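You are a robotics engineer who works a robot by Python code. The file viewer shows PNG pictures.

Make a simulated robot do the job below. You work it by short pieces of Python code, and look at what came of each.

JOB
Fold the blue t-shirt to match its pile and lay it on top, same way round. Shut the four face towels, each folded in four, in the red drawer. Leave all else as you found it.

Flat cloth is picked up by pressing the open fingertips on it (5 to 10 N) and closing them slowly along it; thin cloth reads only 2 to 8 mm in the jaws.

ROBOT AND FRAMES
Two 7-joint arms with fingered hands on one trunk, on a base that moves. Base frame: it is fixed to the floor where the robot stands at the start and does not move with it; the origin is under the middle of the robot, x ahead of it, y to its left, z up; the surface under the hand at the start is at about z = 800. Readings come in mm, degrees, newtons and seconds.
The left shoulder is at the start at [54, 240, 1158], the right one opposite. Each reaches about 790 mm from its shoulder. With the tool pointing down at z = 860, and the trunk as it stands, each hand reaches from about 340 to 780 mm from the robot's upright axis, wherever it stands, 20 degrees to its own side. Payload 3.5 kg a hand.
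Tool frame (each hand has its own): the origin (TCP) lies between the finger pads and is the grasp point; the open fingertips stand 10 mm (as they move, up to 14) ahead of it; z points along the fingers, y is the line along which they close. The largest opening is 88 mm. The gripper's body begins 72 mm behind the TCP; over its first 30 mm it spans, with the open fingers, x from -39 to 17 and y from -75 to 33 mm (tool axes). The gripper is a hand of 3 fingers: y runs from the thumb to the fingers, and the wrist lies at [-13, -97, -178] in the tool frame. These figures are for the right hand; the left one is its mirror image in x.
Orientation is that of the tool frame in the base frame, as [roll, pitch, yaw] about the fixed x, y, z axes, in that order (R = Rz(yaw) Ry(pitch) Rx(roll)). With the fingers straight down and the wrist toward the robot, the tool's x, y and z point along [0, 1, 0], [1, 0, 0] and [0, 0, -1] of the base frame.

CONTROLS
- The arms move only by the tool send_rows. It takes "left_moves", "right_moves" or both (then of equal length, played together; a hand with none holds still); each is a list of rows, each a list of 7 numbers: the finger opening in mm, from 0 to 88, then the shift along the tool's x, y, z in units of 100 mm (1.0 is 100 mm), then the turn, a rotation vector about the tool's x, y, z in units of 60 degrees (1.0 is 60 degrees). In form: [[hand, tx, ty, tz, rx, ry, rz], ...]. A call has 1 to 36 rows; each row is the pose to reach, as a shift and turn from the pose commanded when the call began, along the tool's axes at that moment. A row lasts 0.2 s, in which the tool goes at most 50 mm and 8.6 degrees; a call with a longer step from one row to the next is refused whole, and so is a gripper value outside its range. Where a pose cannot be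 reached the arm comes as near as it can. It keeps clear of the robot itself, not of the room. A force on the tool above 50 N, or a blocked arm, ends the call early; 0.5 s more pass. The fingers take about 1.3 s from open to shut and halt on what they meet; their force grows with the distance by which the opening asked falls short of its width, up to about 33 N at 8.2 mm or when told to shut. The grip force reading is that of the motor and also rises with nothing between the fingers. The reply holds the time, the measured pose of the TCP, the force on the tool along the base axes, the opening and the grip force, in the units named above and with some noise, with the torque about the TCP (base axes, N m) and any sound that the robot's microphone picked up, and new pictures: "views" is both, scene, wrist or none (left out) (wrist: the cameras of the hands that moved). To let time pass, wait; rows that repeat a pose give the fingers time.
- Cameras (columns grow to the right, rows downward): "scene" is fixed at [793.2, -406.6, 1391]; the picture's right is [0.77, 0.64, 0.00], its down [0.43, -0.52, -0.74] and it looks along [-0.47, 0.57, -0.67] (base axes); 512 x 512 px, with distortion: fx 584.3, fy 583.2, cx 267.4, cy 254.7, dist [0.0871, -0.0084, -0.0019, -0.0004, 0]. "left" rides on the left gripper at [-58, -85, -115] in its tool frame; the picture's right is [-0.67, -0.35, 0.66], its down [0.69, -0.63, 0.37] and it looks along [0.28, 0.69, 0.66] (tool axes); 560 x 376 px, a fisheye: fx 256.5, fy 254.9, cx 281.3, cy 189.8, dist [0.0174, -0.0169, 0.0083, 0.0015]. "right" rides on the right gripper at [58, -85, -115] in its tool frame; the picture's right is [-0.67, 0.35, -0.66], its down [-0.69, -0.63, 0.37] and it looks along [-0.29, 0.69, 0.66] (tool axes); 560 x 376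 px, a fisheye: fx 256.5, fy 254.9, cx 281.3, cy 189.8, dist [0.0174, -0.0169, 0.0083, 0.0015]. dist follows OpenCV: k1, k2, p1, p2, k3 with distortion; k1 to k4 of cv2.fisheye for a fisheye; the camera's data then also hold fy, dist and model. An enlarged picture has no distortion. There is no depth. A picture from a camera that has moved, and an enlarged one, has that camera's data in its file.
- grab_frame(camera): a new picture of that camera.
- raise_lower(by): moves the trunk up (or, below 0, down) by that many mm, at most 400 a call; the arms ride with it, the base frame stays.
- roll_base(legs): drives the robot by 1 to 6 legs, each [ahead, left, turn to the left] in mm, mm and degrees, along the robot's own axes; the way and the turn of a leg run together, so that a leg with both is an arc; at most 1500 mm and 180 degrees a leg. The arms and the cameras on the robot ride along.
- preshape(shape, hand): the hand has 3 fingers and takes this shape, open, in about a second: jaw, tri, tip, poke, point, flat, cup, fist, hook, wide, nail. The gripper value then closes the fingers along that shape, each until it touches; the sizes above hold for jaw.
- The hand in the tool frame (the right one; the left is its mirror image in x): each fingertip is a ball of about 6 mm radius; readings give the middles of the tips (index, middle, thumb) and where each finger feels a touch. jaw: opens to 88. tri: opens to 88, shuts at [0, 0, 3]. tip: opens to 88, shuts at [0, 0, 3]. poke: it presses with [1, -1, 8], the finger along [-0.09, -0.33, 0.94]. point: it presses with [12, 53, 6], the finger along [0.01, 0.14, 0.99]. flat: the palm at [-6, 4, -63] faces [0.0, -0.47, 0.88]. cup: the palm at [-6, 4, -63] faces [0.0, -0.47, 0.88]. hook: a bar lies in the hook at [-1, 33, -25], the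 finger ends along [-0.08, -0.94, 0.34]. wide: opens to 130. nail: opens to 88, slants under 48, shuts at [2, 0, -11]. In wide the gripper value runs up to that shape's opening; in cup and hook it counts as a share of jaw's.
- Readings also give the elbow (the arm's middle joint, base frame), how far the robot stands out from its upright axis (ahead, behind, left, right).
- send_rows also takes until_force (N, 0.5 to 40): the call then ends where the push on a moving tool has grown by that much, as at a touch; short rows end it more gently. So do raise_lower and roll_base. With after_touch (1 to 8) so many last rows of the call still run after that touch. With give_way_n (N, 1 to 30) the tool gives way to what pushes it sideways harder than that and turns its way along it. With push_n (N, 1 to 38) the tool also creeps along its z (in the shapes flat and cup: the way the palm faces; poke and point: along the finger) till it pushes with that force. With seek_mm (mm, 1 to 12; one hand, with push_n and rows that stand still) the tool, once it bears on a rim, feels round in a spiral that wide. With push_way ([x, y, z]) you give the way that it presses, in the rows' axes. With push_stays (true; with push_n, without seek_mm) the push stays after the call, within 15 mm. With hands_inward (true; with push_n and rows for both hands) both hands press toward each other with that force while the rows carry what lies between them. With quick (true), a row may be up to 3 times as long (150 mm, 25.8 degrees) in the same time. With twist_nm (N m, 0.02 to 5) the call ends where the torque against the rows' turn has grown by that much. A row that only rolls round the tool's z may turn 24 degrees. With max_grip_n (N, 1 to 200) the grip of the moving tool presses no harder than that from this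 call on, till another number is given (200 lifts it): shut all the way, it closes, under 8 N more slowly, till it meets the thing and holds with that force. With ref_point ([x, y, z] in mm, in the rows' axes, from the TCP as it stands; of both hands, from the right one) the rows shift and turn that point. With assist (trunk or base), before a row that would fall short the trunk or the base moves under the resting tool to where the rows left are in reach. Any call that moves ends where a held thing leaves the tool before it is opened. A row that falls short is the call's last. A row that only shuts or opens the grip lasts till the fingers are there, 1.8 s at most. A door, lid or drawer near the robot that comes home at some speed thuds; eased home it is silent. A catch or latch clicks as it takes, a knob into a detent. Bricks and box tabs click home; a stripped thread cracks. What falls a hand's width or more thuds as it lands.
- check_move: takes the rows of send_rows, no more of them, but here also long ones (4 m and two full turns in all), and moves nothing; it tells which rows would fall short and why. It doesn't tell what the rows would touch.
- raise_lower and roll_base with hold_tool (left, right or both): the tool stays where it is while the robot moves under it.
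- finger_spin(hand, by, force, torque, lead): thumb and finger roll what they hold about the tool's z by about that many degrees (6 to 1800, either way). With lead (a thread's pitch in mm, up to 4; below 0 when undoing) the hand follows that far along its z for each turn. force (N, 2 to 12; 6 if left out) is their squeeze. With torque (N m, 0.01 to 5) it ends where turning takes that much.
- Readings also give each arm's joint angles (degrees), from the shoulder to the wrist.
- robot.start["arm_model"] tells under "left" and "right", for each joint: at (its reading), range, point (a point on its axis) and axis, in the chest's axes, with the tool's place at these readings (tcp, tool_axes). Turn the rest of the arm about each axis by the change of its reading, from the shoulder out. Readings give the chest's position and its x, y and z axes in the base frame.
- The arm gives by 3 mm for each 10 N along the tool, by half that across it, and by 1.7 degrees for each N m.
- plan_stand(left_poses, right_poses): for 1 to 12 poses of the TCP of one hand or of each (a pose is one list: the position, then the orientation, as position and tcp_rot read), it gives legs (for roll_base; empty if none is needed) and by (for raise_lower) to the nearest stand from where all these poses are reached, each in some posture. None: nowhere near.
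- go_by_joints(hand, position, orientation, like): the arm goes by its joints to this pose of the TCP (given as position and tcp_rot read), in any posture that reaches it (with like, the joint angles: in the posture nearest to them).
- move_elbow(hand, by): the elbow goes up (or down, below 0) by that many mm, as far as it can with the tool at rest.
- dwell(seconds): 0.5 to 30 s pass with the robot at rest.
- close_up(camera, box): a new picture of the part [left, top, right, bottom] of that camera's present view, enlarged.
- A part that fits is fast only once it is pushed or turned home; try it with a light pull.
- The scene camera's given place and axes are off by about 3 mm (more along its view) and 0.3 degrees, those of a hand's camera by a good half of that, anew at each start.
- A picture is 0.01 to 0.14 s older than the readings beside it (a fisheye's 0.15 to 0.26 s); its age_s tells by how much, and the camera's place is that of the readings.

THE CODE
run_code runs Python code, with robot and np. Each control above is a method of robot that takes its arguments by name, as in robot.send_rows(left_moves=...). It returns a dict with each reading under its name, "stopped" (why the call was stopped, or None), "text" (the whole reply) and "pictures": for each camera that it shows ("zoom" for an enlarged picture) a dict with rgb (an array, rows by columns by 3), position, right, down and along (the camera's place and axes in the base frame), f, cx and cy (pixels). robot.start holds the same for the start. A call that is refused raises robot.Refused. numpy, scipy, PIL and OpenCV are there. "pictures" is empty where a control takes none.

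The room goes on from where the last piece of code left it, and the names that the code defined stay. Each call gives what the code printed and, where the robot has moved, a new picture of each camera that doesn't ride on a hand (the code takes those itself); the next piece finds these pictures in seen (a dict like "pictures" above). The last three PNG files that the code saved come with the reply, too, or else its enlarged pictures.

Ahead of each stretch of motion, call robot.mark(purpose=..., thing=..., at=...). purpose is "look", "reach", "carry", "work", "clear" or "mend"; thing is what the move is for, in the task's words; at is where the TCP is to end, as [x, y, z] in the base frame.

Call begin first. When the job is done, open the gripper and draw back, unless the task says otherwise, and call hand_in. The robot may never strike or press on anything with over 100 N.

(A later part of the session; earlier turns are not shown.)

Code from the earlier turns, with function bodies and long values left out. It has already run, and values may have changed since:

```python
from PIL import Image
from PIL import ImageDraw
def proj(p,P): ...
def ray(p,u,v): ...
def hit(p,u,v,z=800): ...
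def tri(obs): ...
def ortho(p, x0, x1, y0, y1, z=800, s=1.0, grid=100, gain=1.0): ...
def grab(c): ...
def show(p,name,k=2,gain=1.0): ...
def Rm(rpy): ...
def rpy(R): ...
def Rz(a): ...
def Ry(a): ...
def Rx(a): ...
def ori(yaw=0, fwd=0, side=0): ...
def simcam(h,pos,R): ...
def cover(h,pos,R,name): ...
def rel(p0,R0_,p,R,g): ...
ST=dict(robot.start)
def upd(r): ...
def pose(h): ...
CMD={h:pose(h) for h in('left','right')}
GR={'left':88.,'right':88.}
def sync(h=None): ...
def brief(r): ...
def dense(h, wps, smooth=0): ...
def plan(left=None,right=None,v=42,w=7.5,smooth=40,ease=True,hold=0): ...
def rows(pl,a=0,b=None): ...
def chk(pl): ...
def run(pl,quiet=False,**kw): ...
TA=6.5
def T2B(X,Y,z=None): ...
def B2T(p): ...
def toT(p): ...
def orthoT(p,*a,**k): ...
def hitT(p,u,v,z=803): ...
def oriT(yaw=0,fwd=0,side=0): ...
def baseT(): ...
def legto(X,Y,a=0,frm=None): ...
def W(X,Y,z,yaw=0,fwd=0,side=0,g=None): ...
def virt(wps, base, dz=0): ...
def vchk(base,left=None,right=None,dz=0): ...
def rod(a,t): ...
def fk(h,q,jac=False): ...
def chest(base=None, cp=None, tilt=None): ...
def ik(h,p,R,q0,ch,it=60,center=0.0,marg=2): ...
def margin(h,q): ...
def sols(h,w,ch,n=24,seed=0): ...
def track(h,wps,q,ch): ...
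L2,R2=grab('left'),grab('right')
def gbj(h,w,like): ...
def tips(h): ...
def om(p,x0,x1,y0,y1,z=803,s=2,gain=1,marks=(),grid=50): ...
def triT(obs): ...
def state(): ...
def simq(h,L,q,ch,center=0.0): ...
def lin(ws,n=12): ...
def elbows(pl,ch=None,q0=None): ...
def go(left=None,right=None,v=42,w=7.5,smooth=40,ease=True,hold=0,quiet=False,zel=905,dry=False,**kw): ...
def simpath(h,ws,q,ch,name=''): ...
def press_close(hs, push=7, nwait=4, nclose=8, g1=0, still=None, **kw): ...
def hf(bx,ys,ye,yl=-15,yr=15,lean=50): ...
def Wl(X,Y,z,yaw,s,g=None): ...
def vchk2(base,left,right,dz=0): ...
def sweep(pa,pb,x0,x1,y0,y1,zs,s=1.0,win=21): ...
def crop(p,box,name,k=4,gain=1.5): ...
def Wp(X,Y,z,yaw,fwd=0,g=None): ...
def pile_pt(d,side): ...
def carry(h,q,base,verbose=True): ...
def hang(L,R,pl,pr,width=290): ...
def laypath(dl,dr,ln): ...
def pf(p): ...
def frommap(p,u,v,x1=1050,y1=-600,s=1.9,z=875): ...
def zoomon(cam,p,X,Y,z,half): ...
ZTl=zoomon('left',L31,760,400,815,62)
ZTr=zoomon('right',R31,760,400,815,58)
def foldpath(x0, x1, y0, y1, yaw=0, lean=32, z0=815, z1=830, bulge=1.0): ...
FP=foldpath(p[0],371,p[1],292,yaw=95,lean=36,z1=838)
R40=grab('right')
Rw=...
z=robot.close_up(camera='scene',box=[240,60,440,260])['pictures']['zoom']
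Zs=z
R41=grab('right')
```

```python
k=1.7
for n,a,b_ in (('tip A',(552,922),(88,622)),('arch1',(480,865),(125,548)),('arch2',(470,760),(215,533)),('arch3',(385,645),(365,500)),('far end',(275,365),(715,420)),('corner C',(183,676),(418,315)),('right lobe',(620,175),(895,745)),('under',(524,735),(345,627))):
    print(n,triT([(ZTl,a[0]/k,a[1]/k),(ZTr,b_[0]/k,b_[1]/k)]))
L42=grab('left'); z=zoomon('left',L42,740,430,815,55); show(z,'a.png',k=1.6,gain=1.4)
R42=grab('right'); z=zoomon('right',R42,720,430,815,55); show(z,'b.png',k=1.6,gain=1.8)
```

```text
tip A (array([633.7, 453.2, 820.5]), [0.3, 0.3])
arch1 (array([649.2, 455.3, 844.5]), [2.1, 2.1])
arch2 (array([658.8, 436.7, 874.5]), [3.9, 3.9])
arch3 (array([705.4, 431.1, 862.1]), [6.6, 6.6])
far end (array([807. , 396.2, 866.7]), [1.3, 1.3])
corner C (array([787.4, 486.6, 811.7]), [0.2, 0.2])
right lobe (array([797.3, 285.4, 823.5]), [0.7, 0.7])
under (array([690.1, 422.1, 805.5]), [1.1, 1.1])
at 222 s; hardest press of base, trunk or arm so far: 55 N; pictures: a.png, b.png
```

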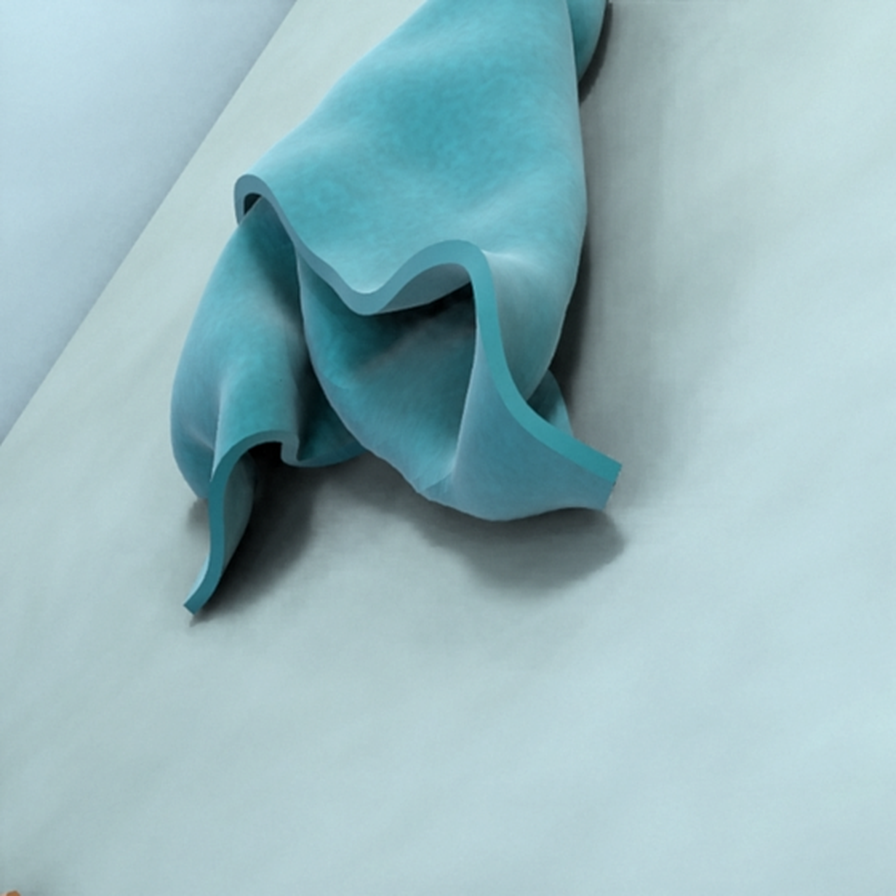

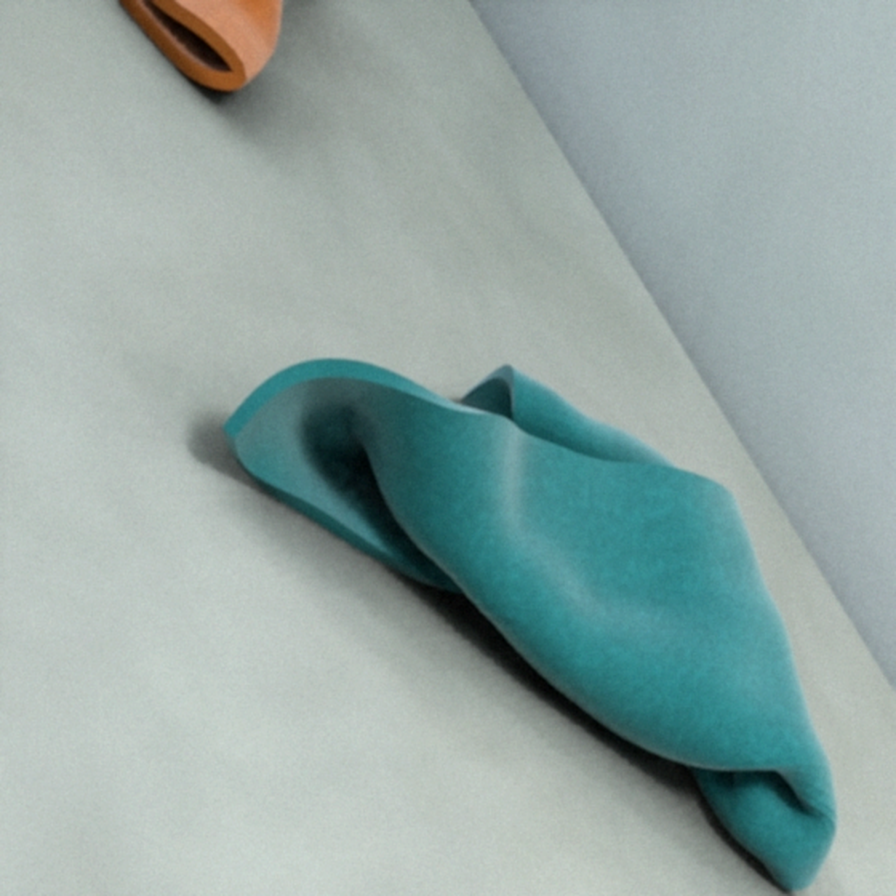

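```python
def Wa(X,Y,z,zdir,ydir,g=None):
    zz=np.array(zdir,float); zz/=np.linalg.norm(zz); y=np.array(ydir,float); y-=zz*(y@zz); y/=np.linalg.norm(y)
    return (T2B(X,Y,z),Rz(TA)@np.stack([np.cross(y,zz),y,zz],1),g)
def ride(h,base):
    x,y,a=ST['robot x, y, heading']; Rr=Rz(base[2]+TA-a)
    return (Rr@(CMD[h][0]-[x,y,0])+T2B(base[0],base[1],0),Rr@CMD[h][1])
base=(-60,70,0); ch=chest(base)
for yaw,ln in ((75,45),(60,45),(-90,45),(-105,40)):
    yd=[np.cos(np.radians(yaw)),np.sin(np.radians(yaw)),0]; f=np.array([yd[1],-yd[0],0])*np.sign(yaw); zd=f*np.sin(np.radians(ln))+np.array([0,0,-1])*np.cos(np.radians(ln))
    g=np.array([650,452,826.])
    ws=[ride('left',base),Wa(*(g-zd*70),zd,yd),Wa(*g,zd,yd),Wa(*(g+[0,-20,150]),zd,yd),W(520,150,1230,0,20)]
    simpath('left',ws,ST['left_joint angles'],ch,f'{yaw} {ln}')
```

```text
75 45 left {'zmin': 968, 'last': array([ 309.,  330., 1138.]), 'err': 0, 'marg': 22, 'wrist': 943, 'q': array([  83.,   24.,  -19.,   98.,   76., -142.,   95.])}
60 45 left {'zmin': 980, 'last': array([ 307.,  359., 1163.]), 'err': 0, 'marg': 28, 'wrist': 943, 'q': array([  85.,   31.,  -26.,   99.,   80., -136.,   98.])}
-90 45 left {'zmin': 1039, 'last': array([ 251.,  195., 1338.]), 'err': 196, 'marg': 2, 'wrist': 950, 'q': array([ 126.,    9.,   -6.,    4.,   44., -107.,   53.])}
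-105 40 left {'zmin': 991, 'last': array([ 251.,  195., 1338.]), 'err': 347, 'marg': 2, 'wrist': 991, 'q': array([ 126.,    9.,   -6.,    4.,   44., -107.,   53.])}
at 222 s; hardest press of base, trunk or arm so far: 55 N; pictures: none, as the robot has not moved
```

```python
robot.mark(purpose='reach',thing='the teal face towel, its free corner',at=T2B(652,451,829).tolist())
r=upd(robot.roll_base(legs=[legto(-60,75,0)])); sync(); state()
def side_axes(yaw,ln):
    yd=np.array([np.cos(np.radians(yaw)),np.sin(np.radians(yaw)),0]); f=np.array([yd[1],-yd[0],0])*np.sign(yaw)
    return f*np.sin(np.radians(ln))+np.array([0,0,-1])*np.cos(np.radians(ln)),yd
zd,yd=side_axes(68,45); g=np.array([652,451,829.])
pl=go([Wa(*(g-zd*65),zd,yd,36),Wa(*g,zd,yd)],dry=True)
r=go([Wa(*(g-zd*65),zd,yd,36)]); state()
L43=grab('left'); I=Image.fromarray(np.clip(L43['rgb']*1.3,0,255).astype('u1')).resize((1120,752),Image.LANCZOS); D=ImageDraw.Draw(I)
for P,c in ((g,'red'),(g+yd*24,'yellow'),(g-yd*24,'white'),([633.7,453.2,820.5],'magenta')):
    u_,v_,_=proj(L43,T2B(*P)); D.ellipse([2*u_-4,2*v_-4,2*u_+4,2*v_+4],outline=c,width=2)
I.save('a.png')
```

```text
base [-59.1  81.7  -0.2] chest local [  11.7   -3.5 1167.3] tilt 7.0 travel [-244.0, 211.0] out [570.0, 250.0, 590.0, 520.0]
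  left T [454.4 427.9 934.5] elbow [ 105.3  596.9 1114. ] [34.0, 77.5, -28.2, 108.8, 82.3, -67.1, 46.5]
  right T [435.  -91.9 928.9] elbow [ 198.7 -375.9 1085. ] [54.0, 60.2, -48.7, 120.4, 71.0, -87.3, 79.5]
every row is in reach 15 rows
  left {'zmin': 974, 'last': array([207., 438., 979.]), 'err': 0, 'marg': 37, 'wrist': 946, 'q': array([ 44.,  32., -19.,  57.,  13., -52., 125.])}
t=227.4 stop=None
 L p=[552.4, 535.0, 875.1] rot=[-179.4, 45.1, 164.8] F=[-1.4, 0.4, 0.8] open=37.0 gf=0.1
 R p=[442.3, -41.2, 929.3] rot=[-180.0, 0.1, 111.0] F=[0.6, 1.7, -1.1] open=49.0 gf=0.1
 left joints allow a turn about the tool's z of: [130.0, -90.0]
 hardest press of base, trunk or arm so far: 55 N
 stops so far: 2
base [-59.1  81.9  -0.2] chest local [  11.9   -2.7 1167.3] tilt 7.0 travel [-244.0, 211.0] out [690.0, 250.0, 470.0, 520.0]
  left T [609.4 469.  875.1] elbow [163.1 477.6 967.1] [34.8, 37.6, -12.5, 79.1, 22.8, -66.9, 123.8]
  right T [434.8 -91.  929.3] elbow [ 198.7 -375.9 1085. ] [54.0, 60.2, -48.7, 120.5, 70.9, -87.3, 79.6]
at 227 s; hardest press of base, trunk or arm so far: 55 N; pictures: scene, a.png
```

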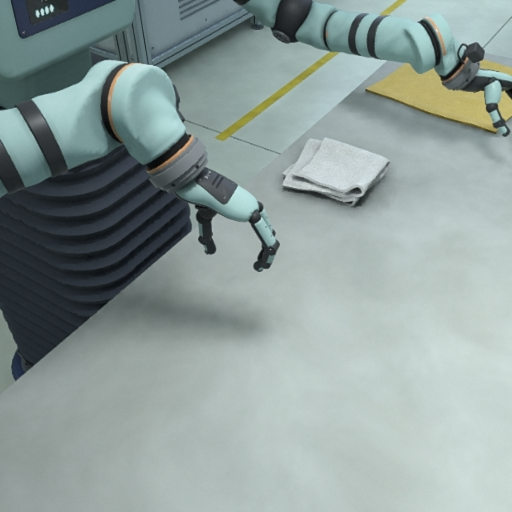

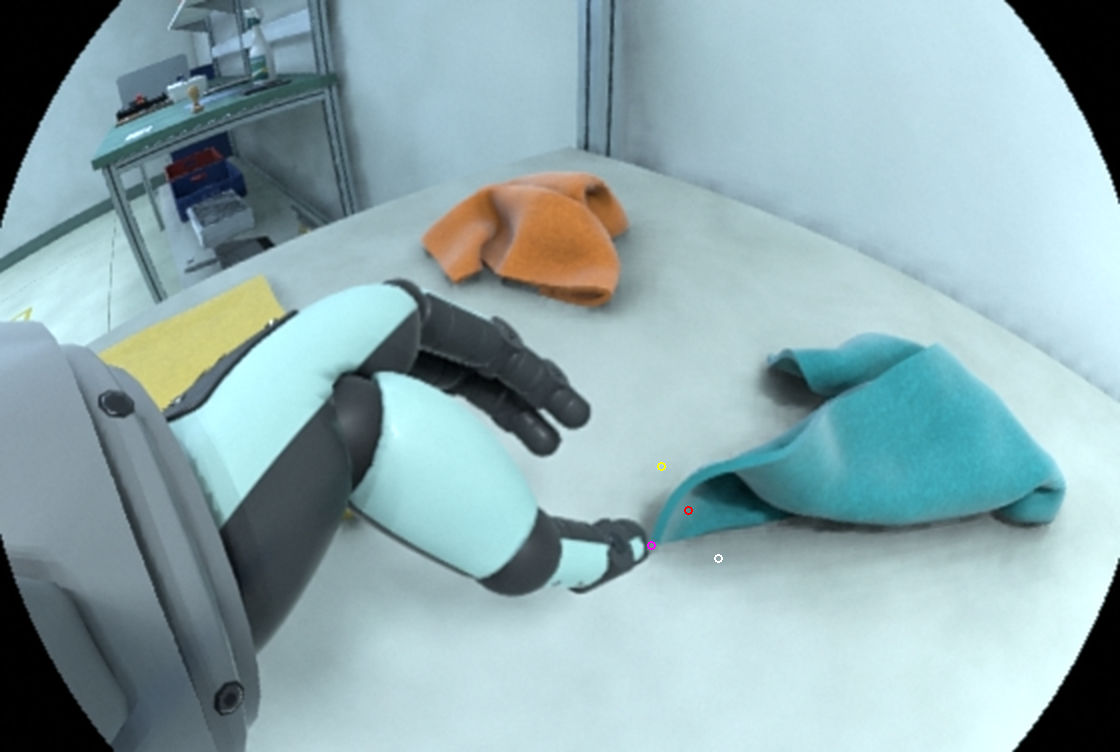

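```python
ZO2=zoomon('left',L43,790,700,815,62)
g=np.array([654,451,828.])
r=go([Wa(*g,zd,yd,36)],v=25,quiet=True)
def shut(h,g1=0,n=6,**kw):
    r=upd(robot.send_rows(**{h+'_moves':[[float(x),0,0,0,0,0,0] for x in np.linspace(GR[h],g1,n+1)[1:]]+[[g1,0,0,0,0,0,0]]},**kw)); GR[h]=g1; brief(r); print(ST[h+'_fingertips']); return r
r=shut('left',max_grip_n=12)
show(grab('left'),'a.png',gain=1.3)
pl=go([Wa(*(g+[0,-5,60]),zd,yd),Wa(*(g+[0,-30,220]),*side_axes(55,40)),W(560,300,1230,20,15),W(500,130,1230,0,15)],dry=True)
```

```text
t=231.6 stop=None
 L p=[598.6, 522.5, 827.3] rot=[179.4, 44.9, 164.0] F=[0.8, 1.7, 1.5] open=6.0 gf=12.2
 R p=[442.2, -41.3, 929.3] rot=[-180.0, 0.1, 111.0] F=[1.2, 0.3, 0.0] open=49.0 gf=0.0
 left joints allow a turn about the tool's z of: [80.0, -60.0]
 hardest press of base, trunk or arm so far: 55 N
 stops so far: 2
[[-5.3, 8.0, 4.0], [9.0, 8.1, 1.7], [-0.4, -5.2, 2.2]]
every row is in reach 18 rows
  left {'zmin': 979, 'last': array([ 313.,  325., 1160.]), 'err': 0, 'marg': 10, 'wrist': 964, 'q': array([  87.,   22.,  -22.,   96.,   89., -153.,  109.])}
at 232 s; hardest press of base, trunk or arm so far: 55 N; pictures: scene, a.png
```

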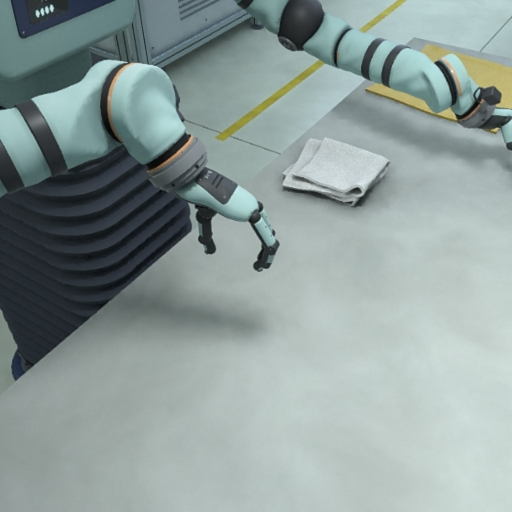

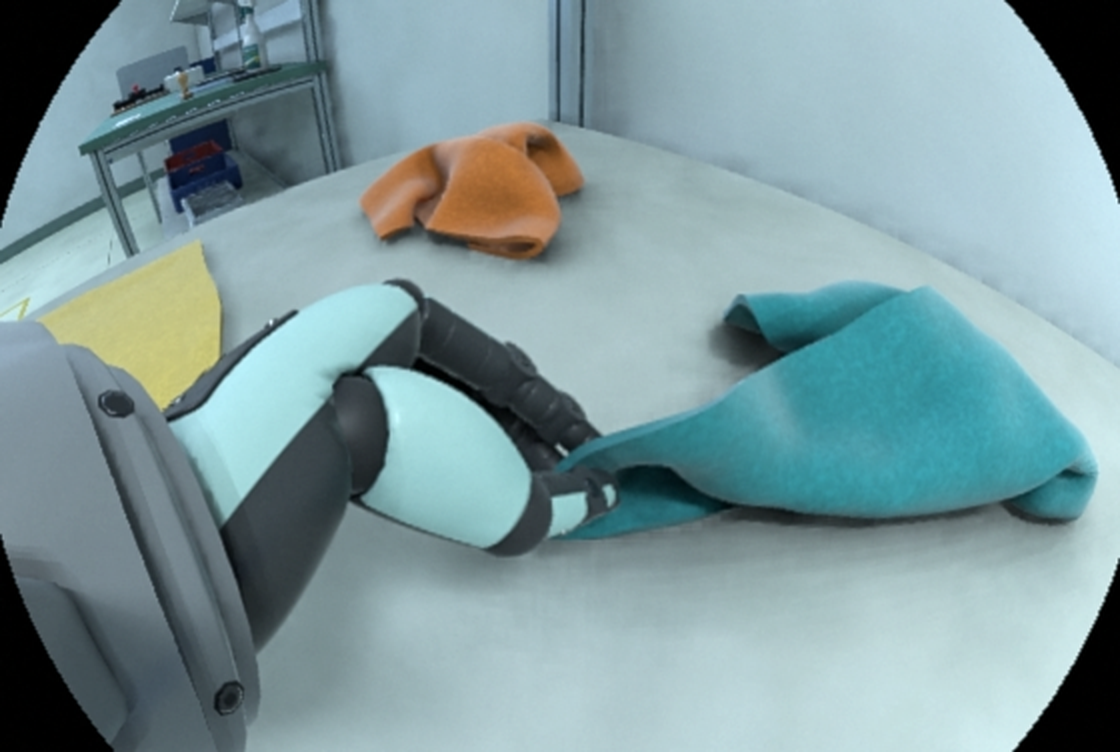

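```python
state()
import inspect
p=grab('scene'); show(p,'s.png',2,1.0)
pl=grab('left'); show(pl,'l.png',2,1.0)
```

```text
base [-59.1  81.9  -0.2] chest local [  11.9   -2.7 1167.3] tilt 7.0 travel [-244.0, 211.0] out [730.0, 250.0, 430.0, 520.0]
  left T [653.9 451.4 827.3] elbow [204.7 436.6 976. ] [43.7, 31.1, -17.5, 57.4, 12.0, -52.7, 123.6]
  right T [434.7 -91.1 929.3] elbow [ 198.7 -375.9 1085. ] [54.0, 60.2, -48.7, 120.6, 70.9, -87.3, 79.6]
at 232 s; hardest press of base, trunk or arm so far: 55 N; pictures: s.png, l.png
```

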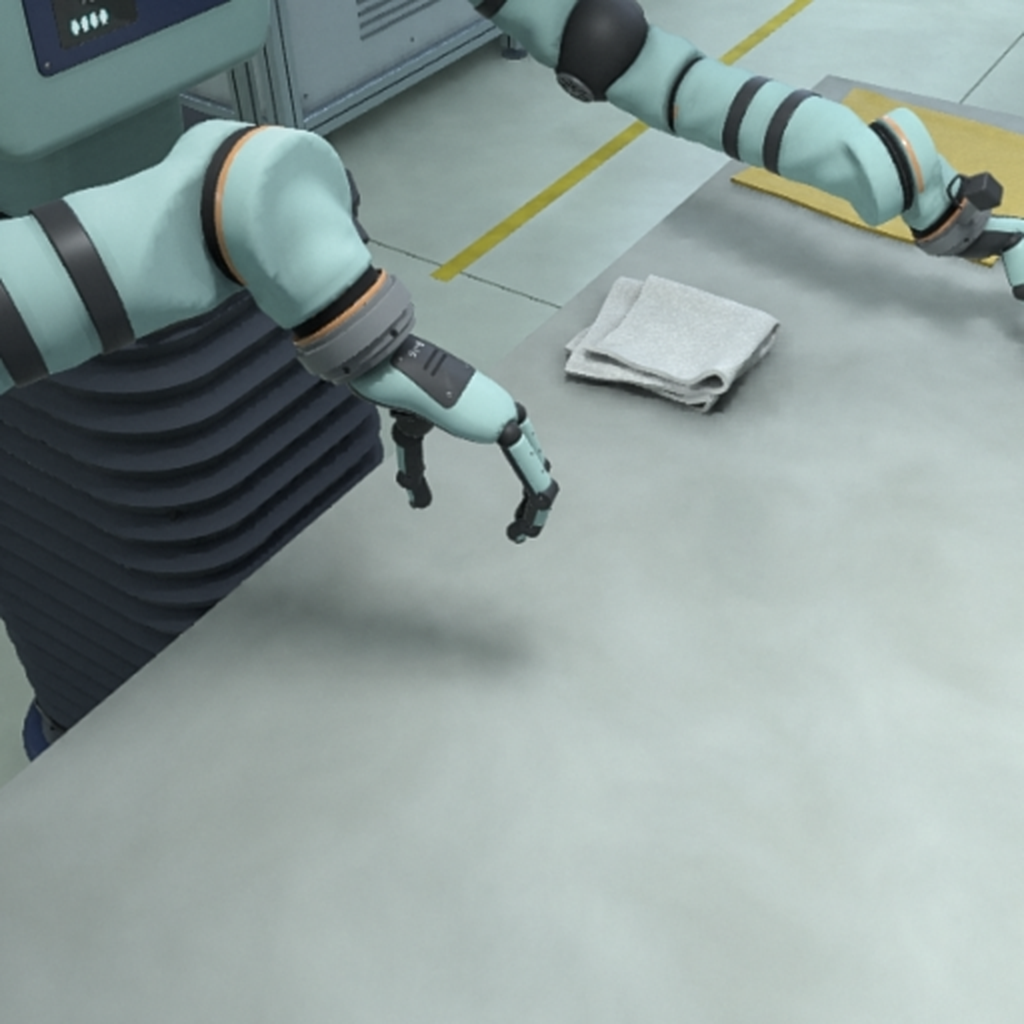

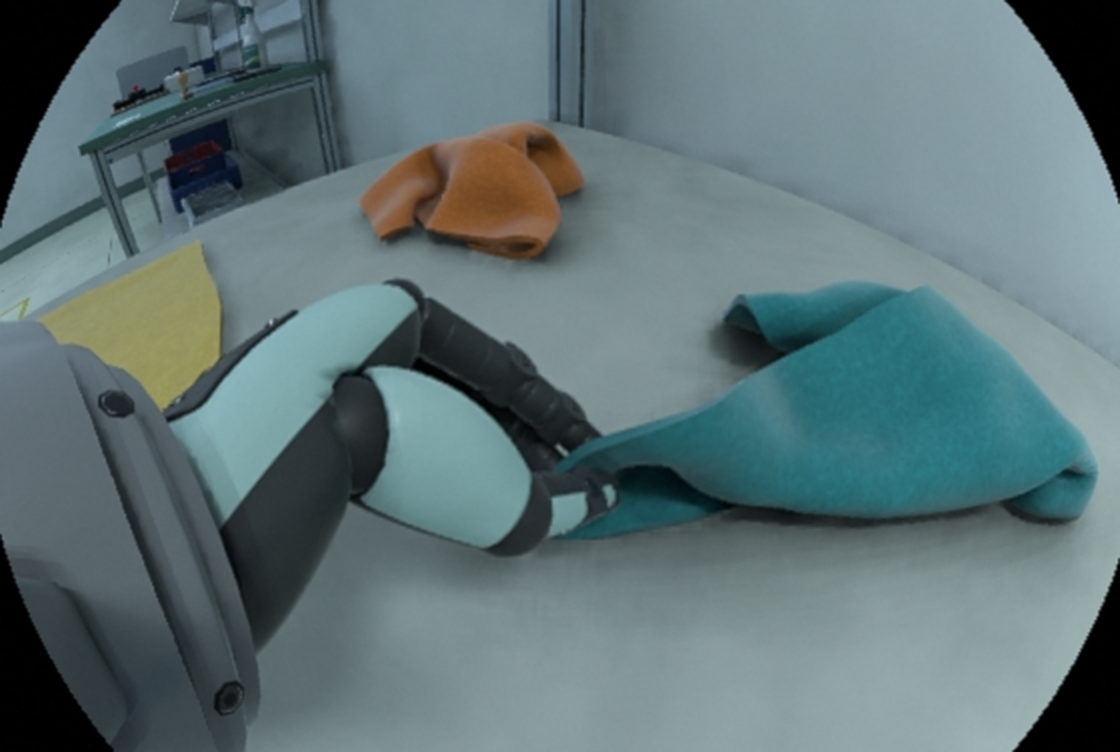

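```python
robot.mark(purpose='work',thing='teal face towel',at=T2B(510,130,1230).tolist())
r=go([Wa(*(np.array(g)+[0,-5,60]),zd,yd),Wa(*(np.array(g)+[0,-30,220]),*side_axes(55,40)),W(570,300,1230,20,15),W(510,130,1230,0,15)],v=40)
state()
p=grab('scene'); show(p,'s.png',2,1.0)
pl=grab('left'); show(pl,'l.png',2,1.2)
pr=grab('right'); show(pr,'r.png',2,1.6)
```

```text
t=236.3 stop=None
 L p=[492.6, 187.3, 1230.4] rot=[165.2, 0.1, 96.9] F=[0.5, 0.2, -0.1] open=3.8 gf=11.4
 R p=[442.3, -42.0, 929.1] rot=[-180.0, 0.1, 111.0] F=[0.3, 0.7, 0.7] open=49.0 gf=0.1
 left joints allow a turn about the tool's z of: [130.0, -80.0]
 hardest press of base, trunk or arm so far: 55 N
 stops so far: 2
base [-59.1  81.9  -0.2] chest local [  11.9   -3.6 1167.9] tilt 7.0 travel [-244.0, 211.0] out [600.0, 250.0, 330.0, 520.0]
  left T [ 510.6  130.3 1230.4] elbow [ 311.1  345.  1183. ] [90.3, 27.7, -28.5, 94.1, 89.2, -143.5, 107.0]
  right T [434.7 -91.8 929.1] elbow [ 198.7 -375.9 1086. ] [53.9, 60.2, -48.7, 120.5, 70.8, -87.3, 79.6]
at 237 s; hardest press of base, trunk or arm so far: 55 N; pictures: scene, s.png, l.png, r.png
```

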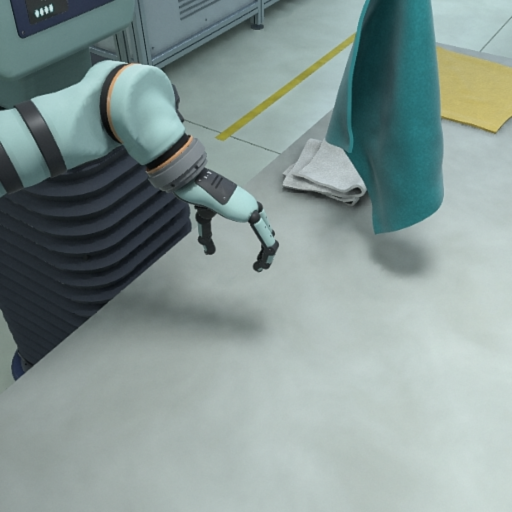

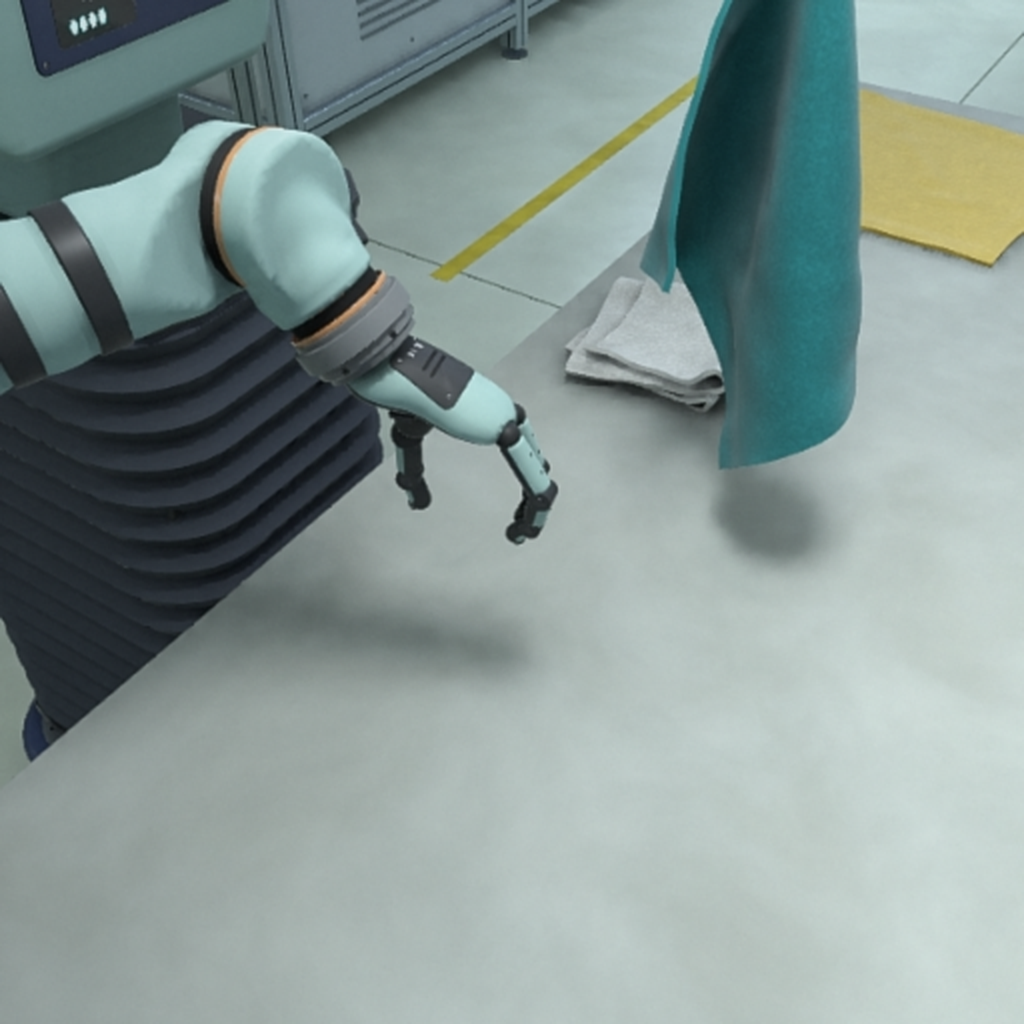

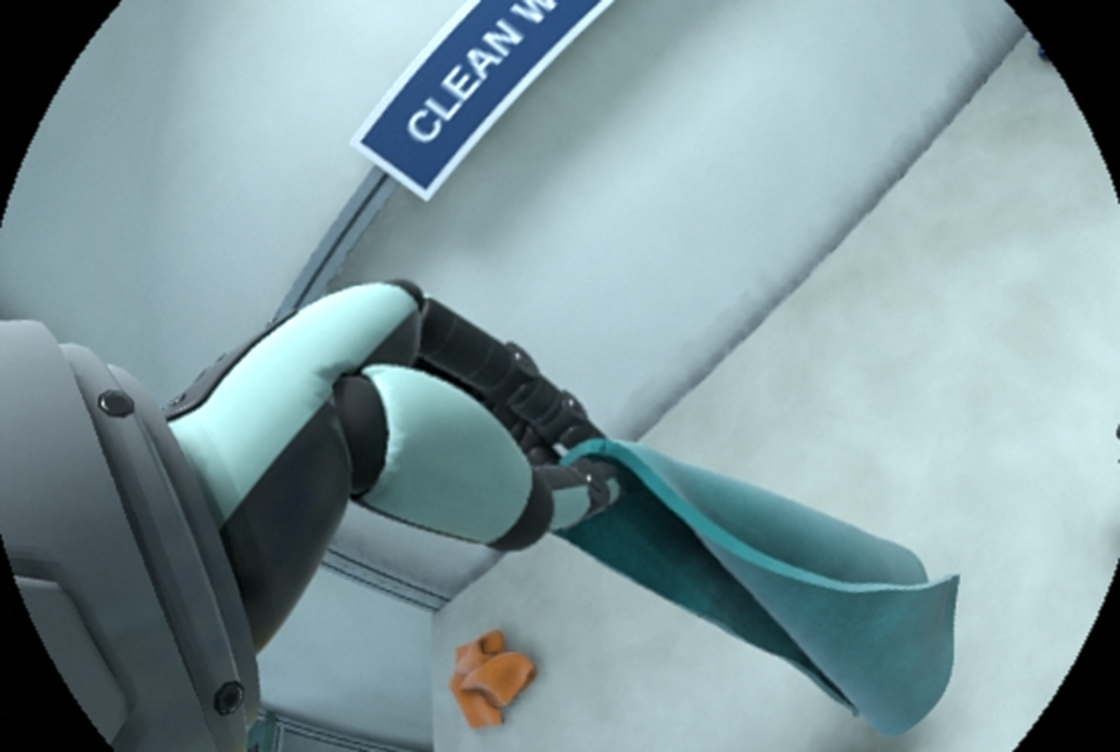

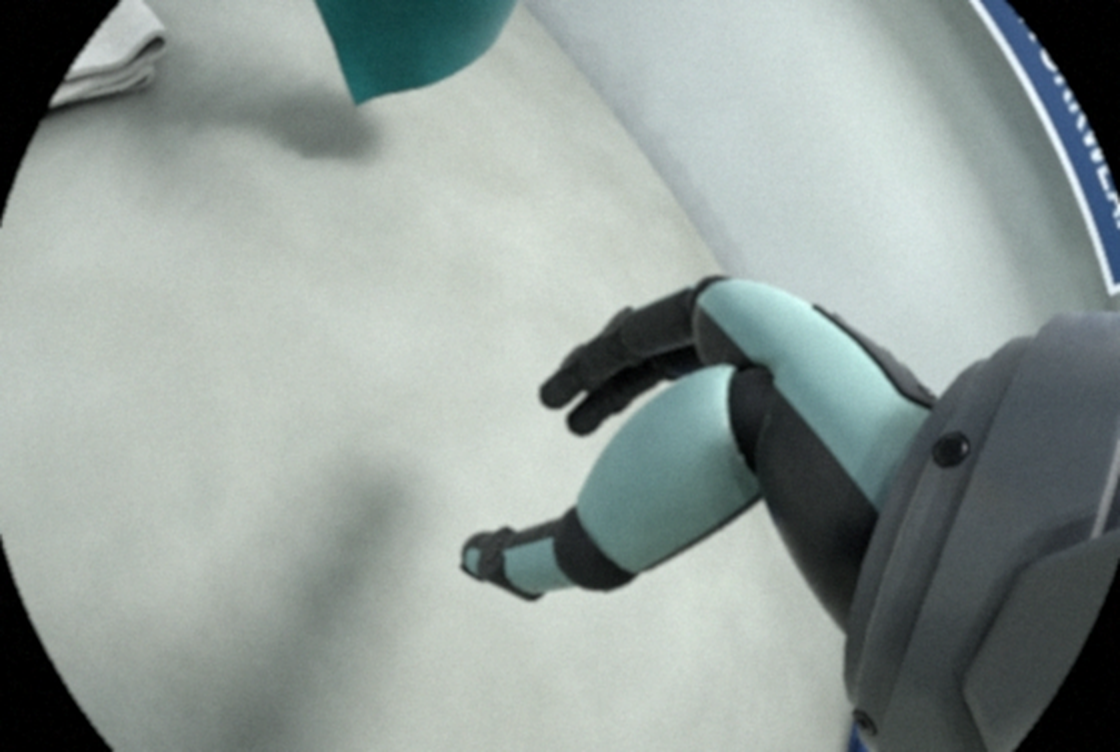

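```python
print(triT([(p,668/2,290/2),(pl,958/2,577/2)]))
print(triT([(p,720/2,468/2),(pr,358/2,103/2)]))
zs=robot.close_up(camera='scene',box=[290,20,440,170])['pictures']['zoom']; show(zs,'zs.png',1.5,1.2)
zl=robot.close_up(camera='left',box=[370,230,510,370])['pictures']['zoom']; show(zl,'zl.png',1.5,1.3)
print(zs['rgb'].shape,zl['rgb'].shape)
```

```text
(array([ 479.5,   59.5, 1015.8]), [2.6, 2.6])
(array([514. ,  93.8, 873.9]), [5.6, 5.6])
(512, 512, 3) (560, 560, 3)
at 241 s; hardest press of base, trunk or arm so far: 55 N; pictures: zs.png, zl.png
```

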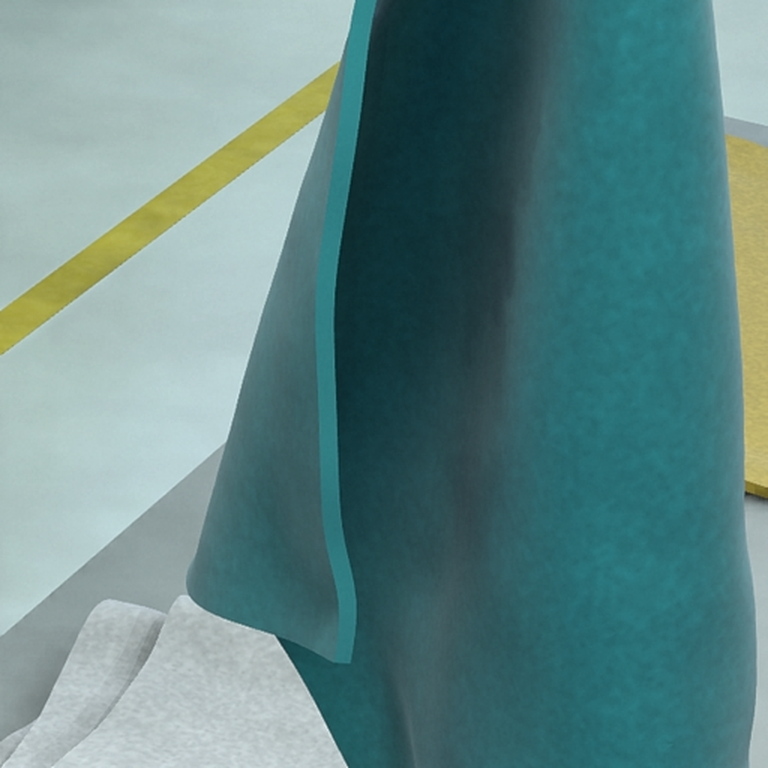

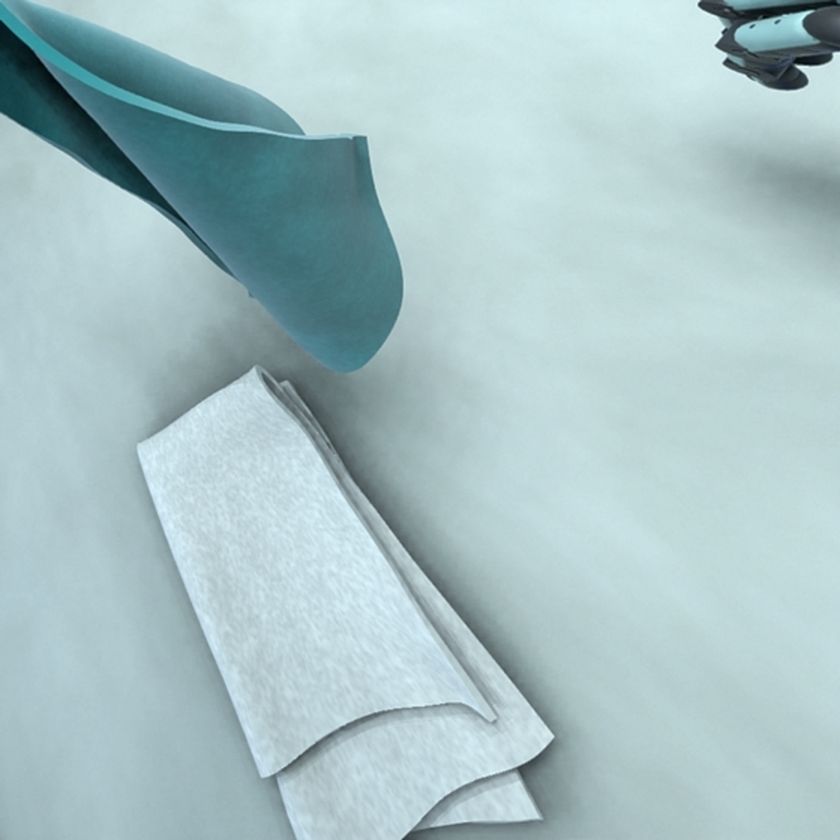

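```python
def dense(P,n=30):
    P=np.array(P,float); return np.vstack([np.linspace(P[i],P[i+1],n,endpoint=False) for i in range(len(P)-1)]+[P[-1:]])
def curve3(pa,A,pb,Bc,k=1.5):
    D=dense(Bc); out=[]
    for a in A:
        best=min(((triT([(pa,a[0]/k,a[1]/k),(pb,b[0]/k,b[1]/k)])) for b in D),key=lambda t:t[1][0])
        out.append(best[0]); print(a,best)
    return np.array(out)
print(triT([(zs,343/1.5,661/1.5),(zl,366/1.5,137/1.5)]))
e1=curve3(zs,[(365,0),(345,150),(327,280),(329,450),(337,540),(348,600)],zl,[(0,8),(50,52),(100,86),(200,121),(300,137),(355,137),(366,137)])
e2=curve3(zs,[(310,648),(270,633),(225,615),(190,588)],zl,[(366,137),(372,185),(385,222),(400,262),(402,300),(385,345),(352,372)])
```

```text
(array([ 495.8,   61.3, 1010.8]), [9.4, 9.4])
(365, 0) (array([ 476.8,   99.2, 1148.6]), [0.1, 0.1])
(345, 150) (array([ 478.7,   92.1, 1118.9]), [0.2, 0.2])
(327, 280) (array([ 480.9,   85.6, 1092.4]), [0.1, 0.1])
(329, 450) (array([ 487.8,   80.4, 1055.3]), [0.2, 0.2])
(337, 540) (array([ 492.9,   79. , 1034.6]), [0.1, 0.1])
(348, 600) (array([ 497.4,   79.3, 1020.2]), [0.1, 0.1])
(310, 648) (array([ 491.6,   59.8, 1014.3]), [5.8, 5.8])
(270, 633) (array([ 486.6,   57.9, 1018.4]), [1.6, 1.6])
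(225, 615) (array([ 469.7,   71.9, 1010.7]), [0.0, 0.0])
(190, 588) (array([ 456. ,   79.9, 1009.6]), [0.1, 0.1])
at 241 s; hardest press of base, trunk or arm so far: 55 N; pictures: none, as the robot has not moved
```

```python
zs=robot.close_up(camera='scene',box=[290,20,440,170])['pictures']['zoom']; show(zs,'zs.png',1.5,1.2)
zl=robot.close_up(camera='left',box=[370,230,510,370])['pictures']['zoom']; show(zl,'zl.png',1.5,1.3)
zs2=robot.close_up(camera='scene',box=[290,20,440,170])['pictures']['zoom']; show(zs2,'zs2.png',1.5,1.2)
print(np.abs(zs['rgb'].astype(float)-zs2['rgb']).mean())
```

```text
2.3951288859049478
at 244 s; hardest press of base, trunk or arm so far: 55 N; pictures: zs.png, zl.png, zs2.png
```

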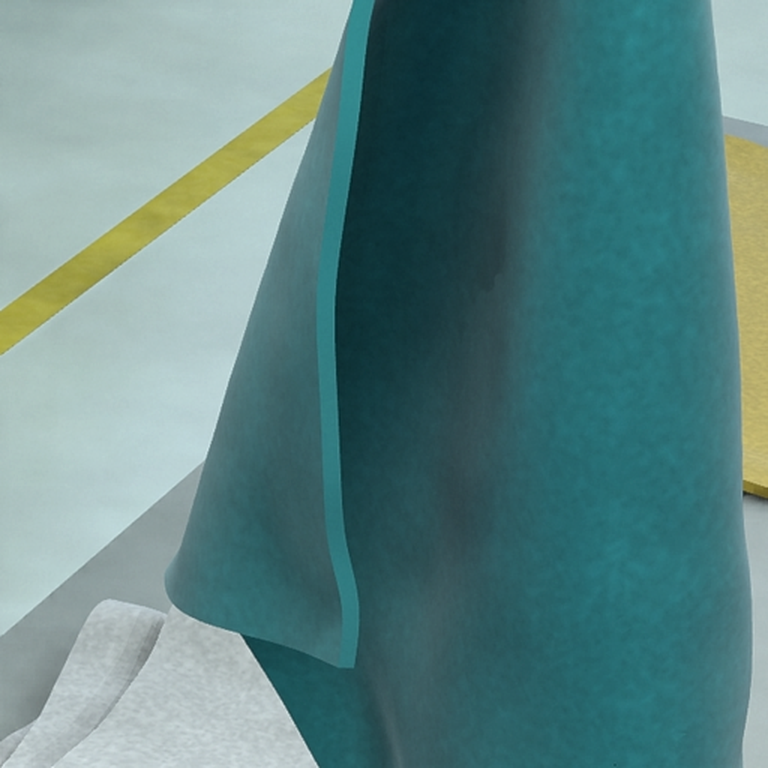

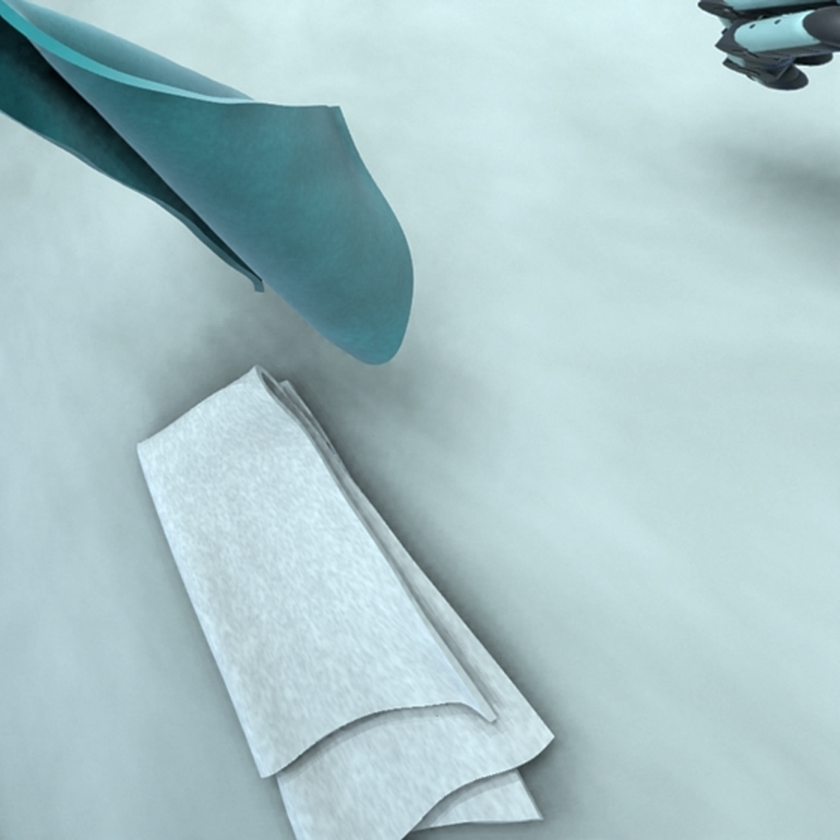

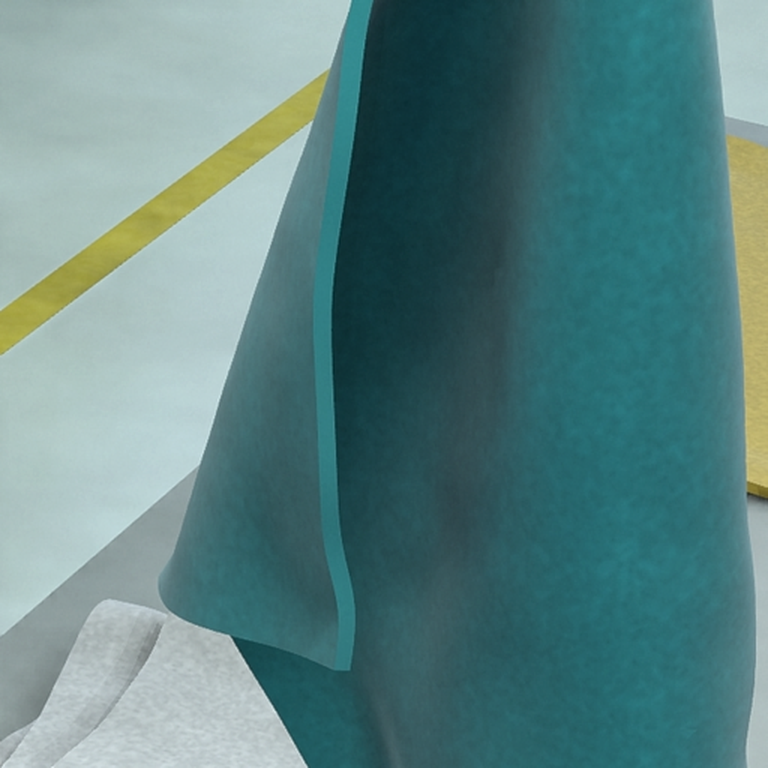

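```python
def lean_axes(a,ln):
    # y axis at azimuth a; fingers lean to the left (ln>0) or the right (ln<0)
    a=np.radians(a); yd=np.array([np.cos(a),np.sin(a),0]); f=np.array([-np.sin(a),np.cos(a),0])
    return f*np.sin(np.radians(ln))+np.array([0,0,-1])*np.cos(np.radians(ln)),yd
L=[W(505,100,1200,-35,15),W(500,70,1150,-60,15)]
R=[Wa(432,-70,960,*lean_axes(10,30),g=44),Wa(432,-35,985,*lean_axes(6,55),g=40)]
pl_=go(L,R,dry=True)
L2=L+[W(500,70,1150,-60,15),W(490,110,1140,-30,20),W(470,125,1110,0,25),W(500,125,950,0,35),W(370,125,830,0,45)]
R2=R+[Wa(432,65,950,*lean_axes(6,55)),Wa(450,-60,1040,*lean_axes(3,30)),W(470,-105,1110,0,25),W(500,-105,950,0,35),W(370,-105,830,0,45)]
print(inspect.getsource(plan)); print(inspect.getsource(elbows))
for h,ws in (('left',L2),('right',R2)):
    q=ST[h+'_joint angles']; prev=(CMD[h][0],CMD[h][1],None)
    for w_ in ws:
        q=simpath(h,[prev,w_],q,chest(),str(np.round(B2T(w_[0])))); prev=w_
```

```text
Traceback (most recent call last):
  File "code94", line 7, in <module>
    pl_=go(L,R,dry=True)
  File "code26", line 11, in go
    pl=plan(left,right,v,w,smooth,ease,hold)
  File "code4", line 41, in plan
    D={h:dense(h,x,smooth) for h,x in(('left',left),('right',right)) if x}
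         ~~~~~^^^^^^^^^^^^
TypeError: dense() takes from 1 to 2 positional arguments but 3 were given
at 244 s; hardest press of base, trunk or arm so far: 55 N; pictures: none, as the robot has not moved
```

```python
import linecache
poly=dense
src=''.join(linecache.getlines('code4')); exec(src[src.index('def dense'):src.index('def plan')])
def curve3(pa,A,pb,Bc,k=1.5):
    D=poly(Bc); out=[]
    for a in A:
        best=min(((triT([(pa,a[0]/k,a[1]/k),(pb,b[0]/k,b[1]/k)])) for b in D),key=lambda t:t[1][0])
        out.append(best[0]); print(a,best)
    return np.array(out)
def simall(h,ws,ch=None,q=None,prev=None):
    q=ST[h+'_joint angles'] if q is None else q; prev=(CMD[h][0],CMD[h][1],None) if prev is None else prev
    for w_ in ws:
        q=simpath(h,[prev,w_],q,chest() if ch is None else ch,str(np.round(B2T(w_[0])))); prev=w_
    return q
L=[W(505,100,1200,-35,15),W(500,70,1150,-60,15)]
R=[Wa(432,-70,960,*lean_axes(10,30),g=44),Wa(432,-35,985,*lean_axes(6,55),g=40)]
pl_=go(L,R,dry=True)
L2=L+[W(490,110,1140,-30,20),W(470,125,1110,0,25),W(500,125,950,0,35),W(370,125,830,0,45)]
R2=R+[Wa(432,65,950,*lean_axes(6,55)),Wa(450,-60,1040,*lean_axes(3,30)),W(470,-105,1110,0,25),W(500,-105,950,0,35),W(370,-105,830,0,45)]
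simall('left',L2); simall('right',R2)
```

```text
every row is in reach 10 rows
  left {'zmin': 1086, 'last': array([ 298.,  331., 1086.]), 'err': 0, 'marg': 24, 'wrist': 1297, 'q': array([  74.,   18.,  -12.,   88.,   93., -109.,   28.])}
  right {'zmin': 1078, 'last': array([ 144., -391., 1032.]), 'err': 0, 'marg': 24, 'wrist': 1077, 'q': array([ 35.,  58., -30., 115.,  85., -45.,  71.])}
[ 505.  100. 1200.] left {'zmin': 1124, 'last': array([ 306.,  347., 1124.]), 'err': 0, 'marg': 26, 'wrist': 1347, 'q': array([  80.,   24.,  -16.,   95.,   85., -118.,   59.])}
[ 500.   70. 1150.] left {'zmin': 1085, 'last': array([ 298.,  329., 1085.]), 'err': 0, 'marg': 41, 'wrist': 1297, 'q': array([  74.,   18.,  -12.,   88.,   93., -109.,   28.])}
[ 490.  110. 1140.] left {'zmin': 1052, 'last': array([ 282.,  360., 1052.]), 'err': 0, 'marg': 35, 'wrist': 1274, 'q': array([  66.,   22.,  -17.,  109.,   72., -114.,   61.])}
[ 470.  125. 1110.] left {'zmin': 1017, 'last': array([ 267.,  326., 1017.]), 'err': 0, 'marg': 24, 'wrist': 1230, 'q': array([  61.,   15.,  -27.,  118.,   53., -140.,   96.])}
[500. 125. 950.] left {'zmin': 986, 'last': array([228., 405., 986.]), 'err': 0, 'marg': 26, 'wrist': 1040, 'q': array([ 51.,  29., -54., 110.,  15., -98., 102.])}
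[370. 125. 830.] left {'zmin': 945, 'last': array([134., 421., 915.]), 'err': 0, 'marg': 29, 'wrist': 887, 'q': array([  31.,   28.,  -75.,  112.,  -21., -102.,  121.])}
[432. -70. 960.] right {'zmin': 1075, 'last': array([ 164., -398., 1072.]), 'err': 0, 'marg': 25, 'wrist': 1108, 'q': array([ 44.,  63., -37., 117.,  81., -63.,  73.])}
[432. -35. 985.] right {'zmin': None, 'last': array([ 144., -391., 1031.]), 'err': 0, 'marg': 27, 'wrist': 1077, 'q': array([ 35.,  58., -30., 115.,  85., -45.,  71.])}
[432.  65. 950.] right {'zmin': 978, 'last': array([ 179., -318.,  978.]), 'err': 0, 'marg': 29, 'wrist': 1042, 'q': array([ 39.,  40., -38., 112.,  63., -51.,  85.])}
[ 450.  -60. 1040.] right {'zmin': 998, 'last': array([ 195., -387., 1108.]), 'err': 0, 'marg': 26, 'wrist': 1068, 'q': array([ 55.,  63., -35., 118.,  87., -76.,  90.])}
[ 470. -105. 1110.] right {'zmin': 1118, 'last': array([ 215., -380., 1157.]), 'err': 0, 'marg': 15, 'wrist': 1200, 'q': array([  68.,   66.,  -43.,  129.,   68., -103.,  103.])}
[ 500. -105.  950.] right {'zmin': 1051, 'last': array([ 186., -372., 1051.]), 'err': 0, 'marg': 15, 'wrist': 1040, 'q': array([ 48.,  57., -55., 120.,  18., -82., 106.])}
[ 370. -105.  830.] right {'zmin': 1036, 'last': array([  86., -377.,  972.]), 'err': 0, 'marg': 19, 'wrist': 887, 'q': array([ 23.,  53., -69., 123., -28., -87., 126.])}
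at 244 s; hardest press of base, trunk or arm so far: 55 N; pictures: scene
```

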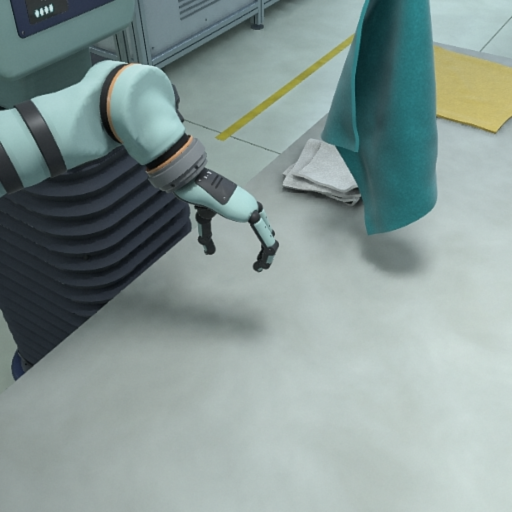

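```python
robot.mark(purpose='reach',thing='teal face towel',at=T2B(432,-35,985).tolist())
r=go(L,R,v=36,w=6.5)
p=grab('scene'); show(p,'s.png',2,1.0)
pl=grab('left'); show(pl,'l.png',2,1.2)
pr=grab('right'); show(pr,'r.png',2,1.6)
```

```text
t=247.6 stop=None
 L p=[488.4, 126.3, 1150.5] rot=[164.9, -0.2, 36.5] F=[-0.2, 0.5, 1.2] open=4.1 gf=12.3
 R p=[433.1, 15.7, 984.6] rot=[180.0, -55.2, 102.5] F=[-1.3, 0.4, -1.8] open=40.3 gf=0.1
 left joints allow a turn about the tool's z of: [80.0, -140.0]
 right joints allow a turn about the tool's z of: [120.0, -110.0]
 hardest press of base, trunk or arm so far: 55 N
 stops so far: 2
at 249 s; hardest press of base, trunk or arm so far: 55 N; pictures: scene, s.png, l.png, r.png
```

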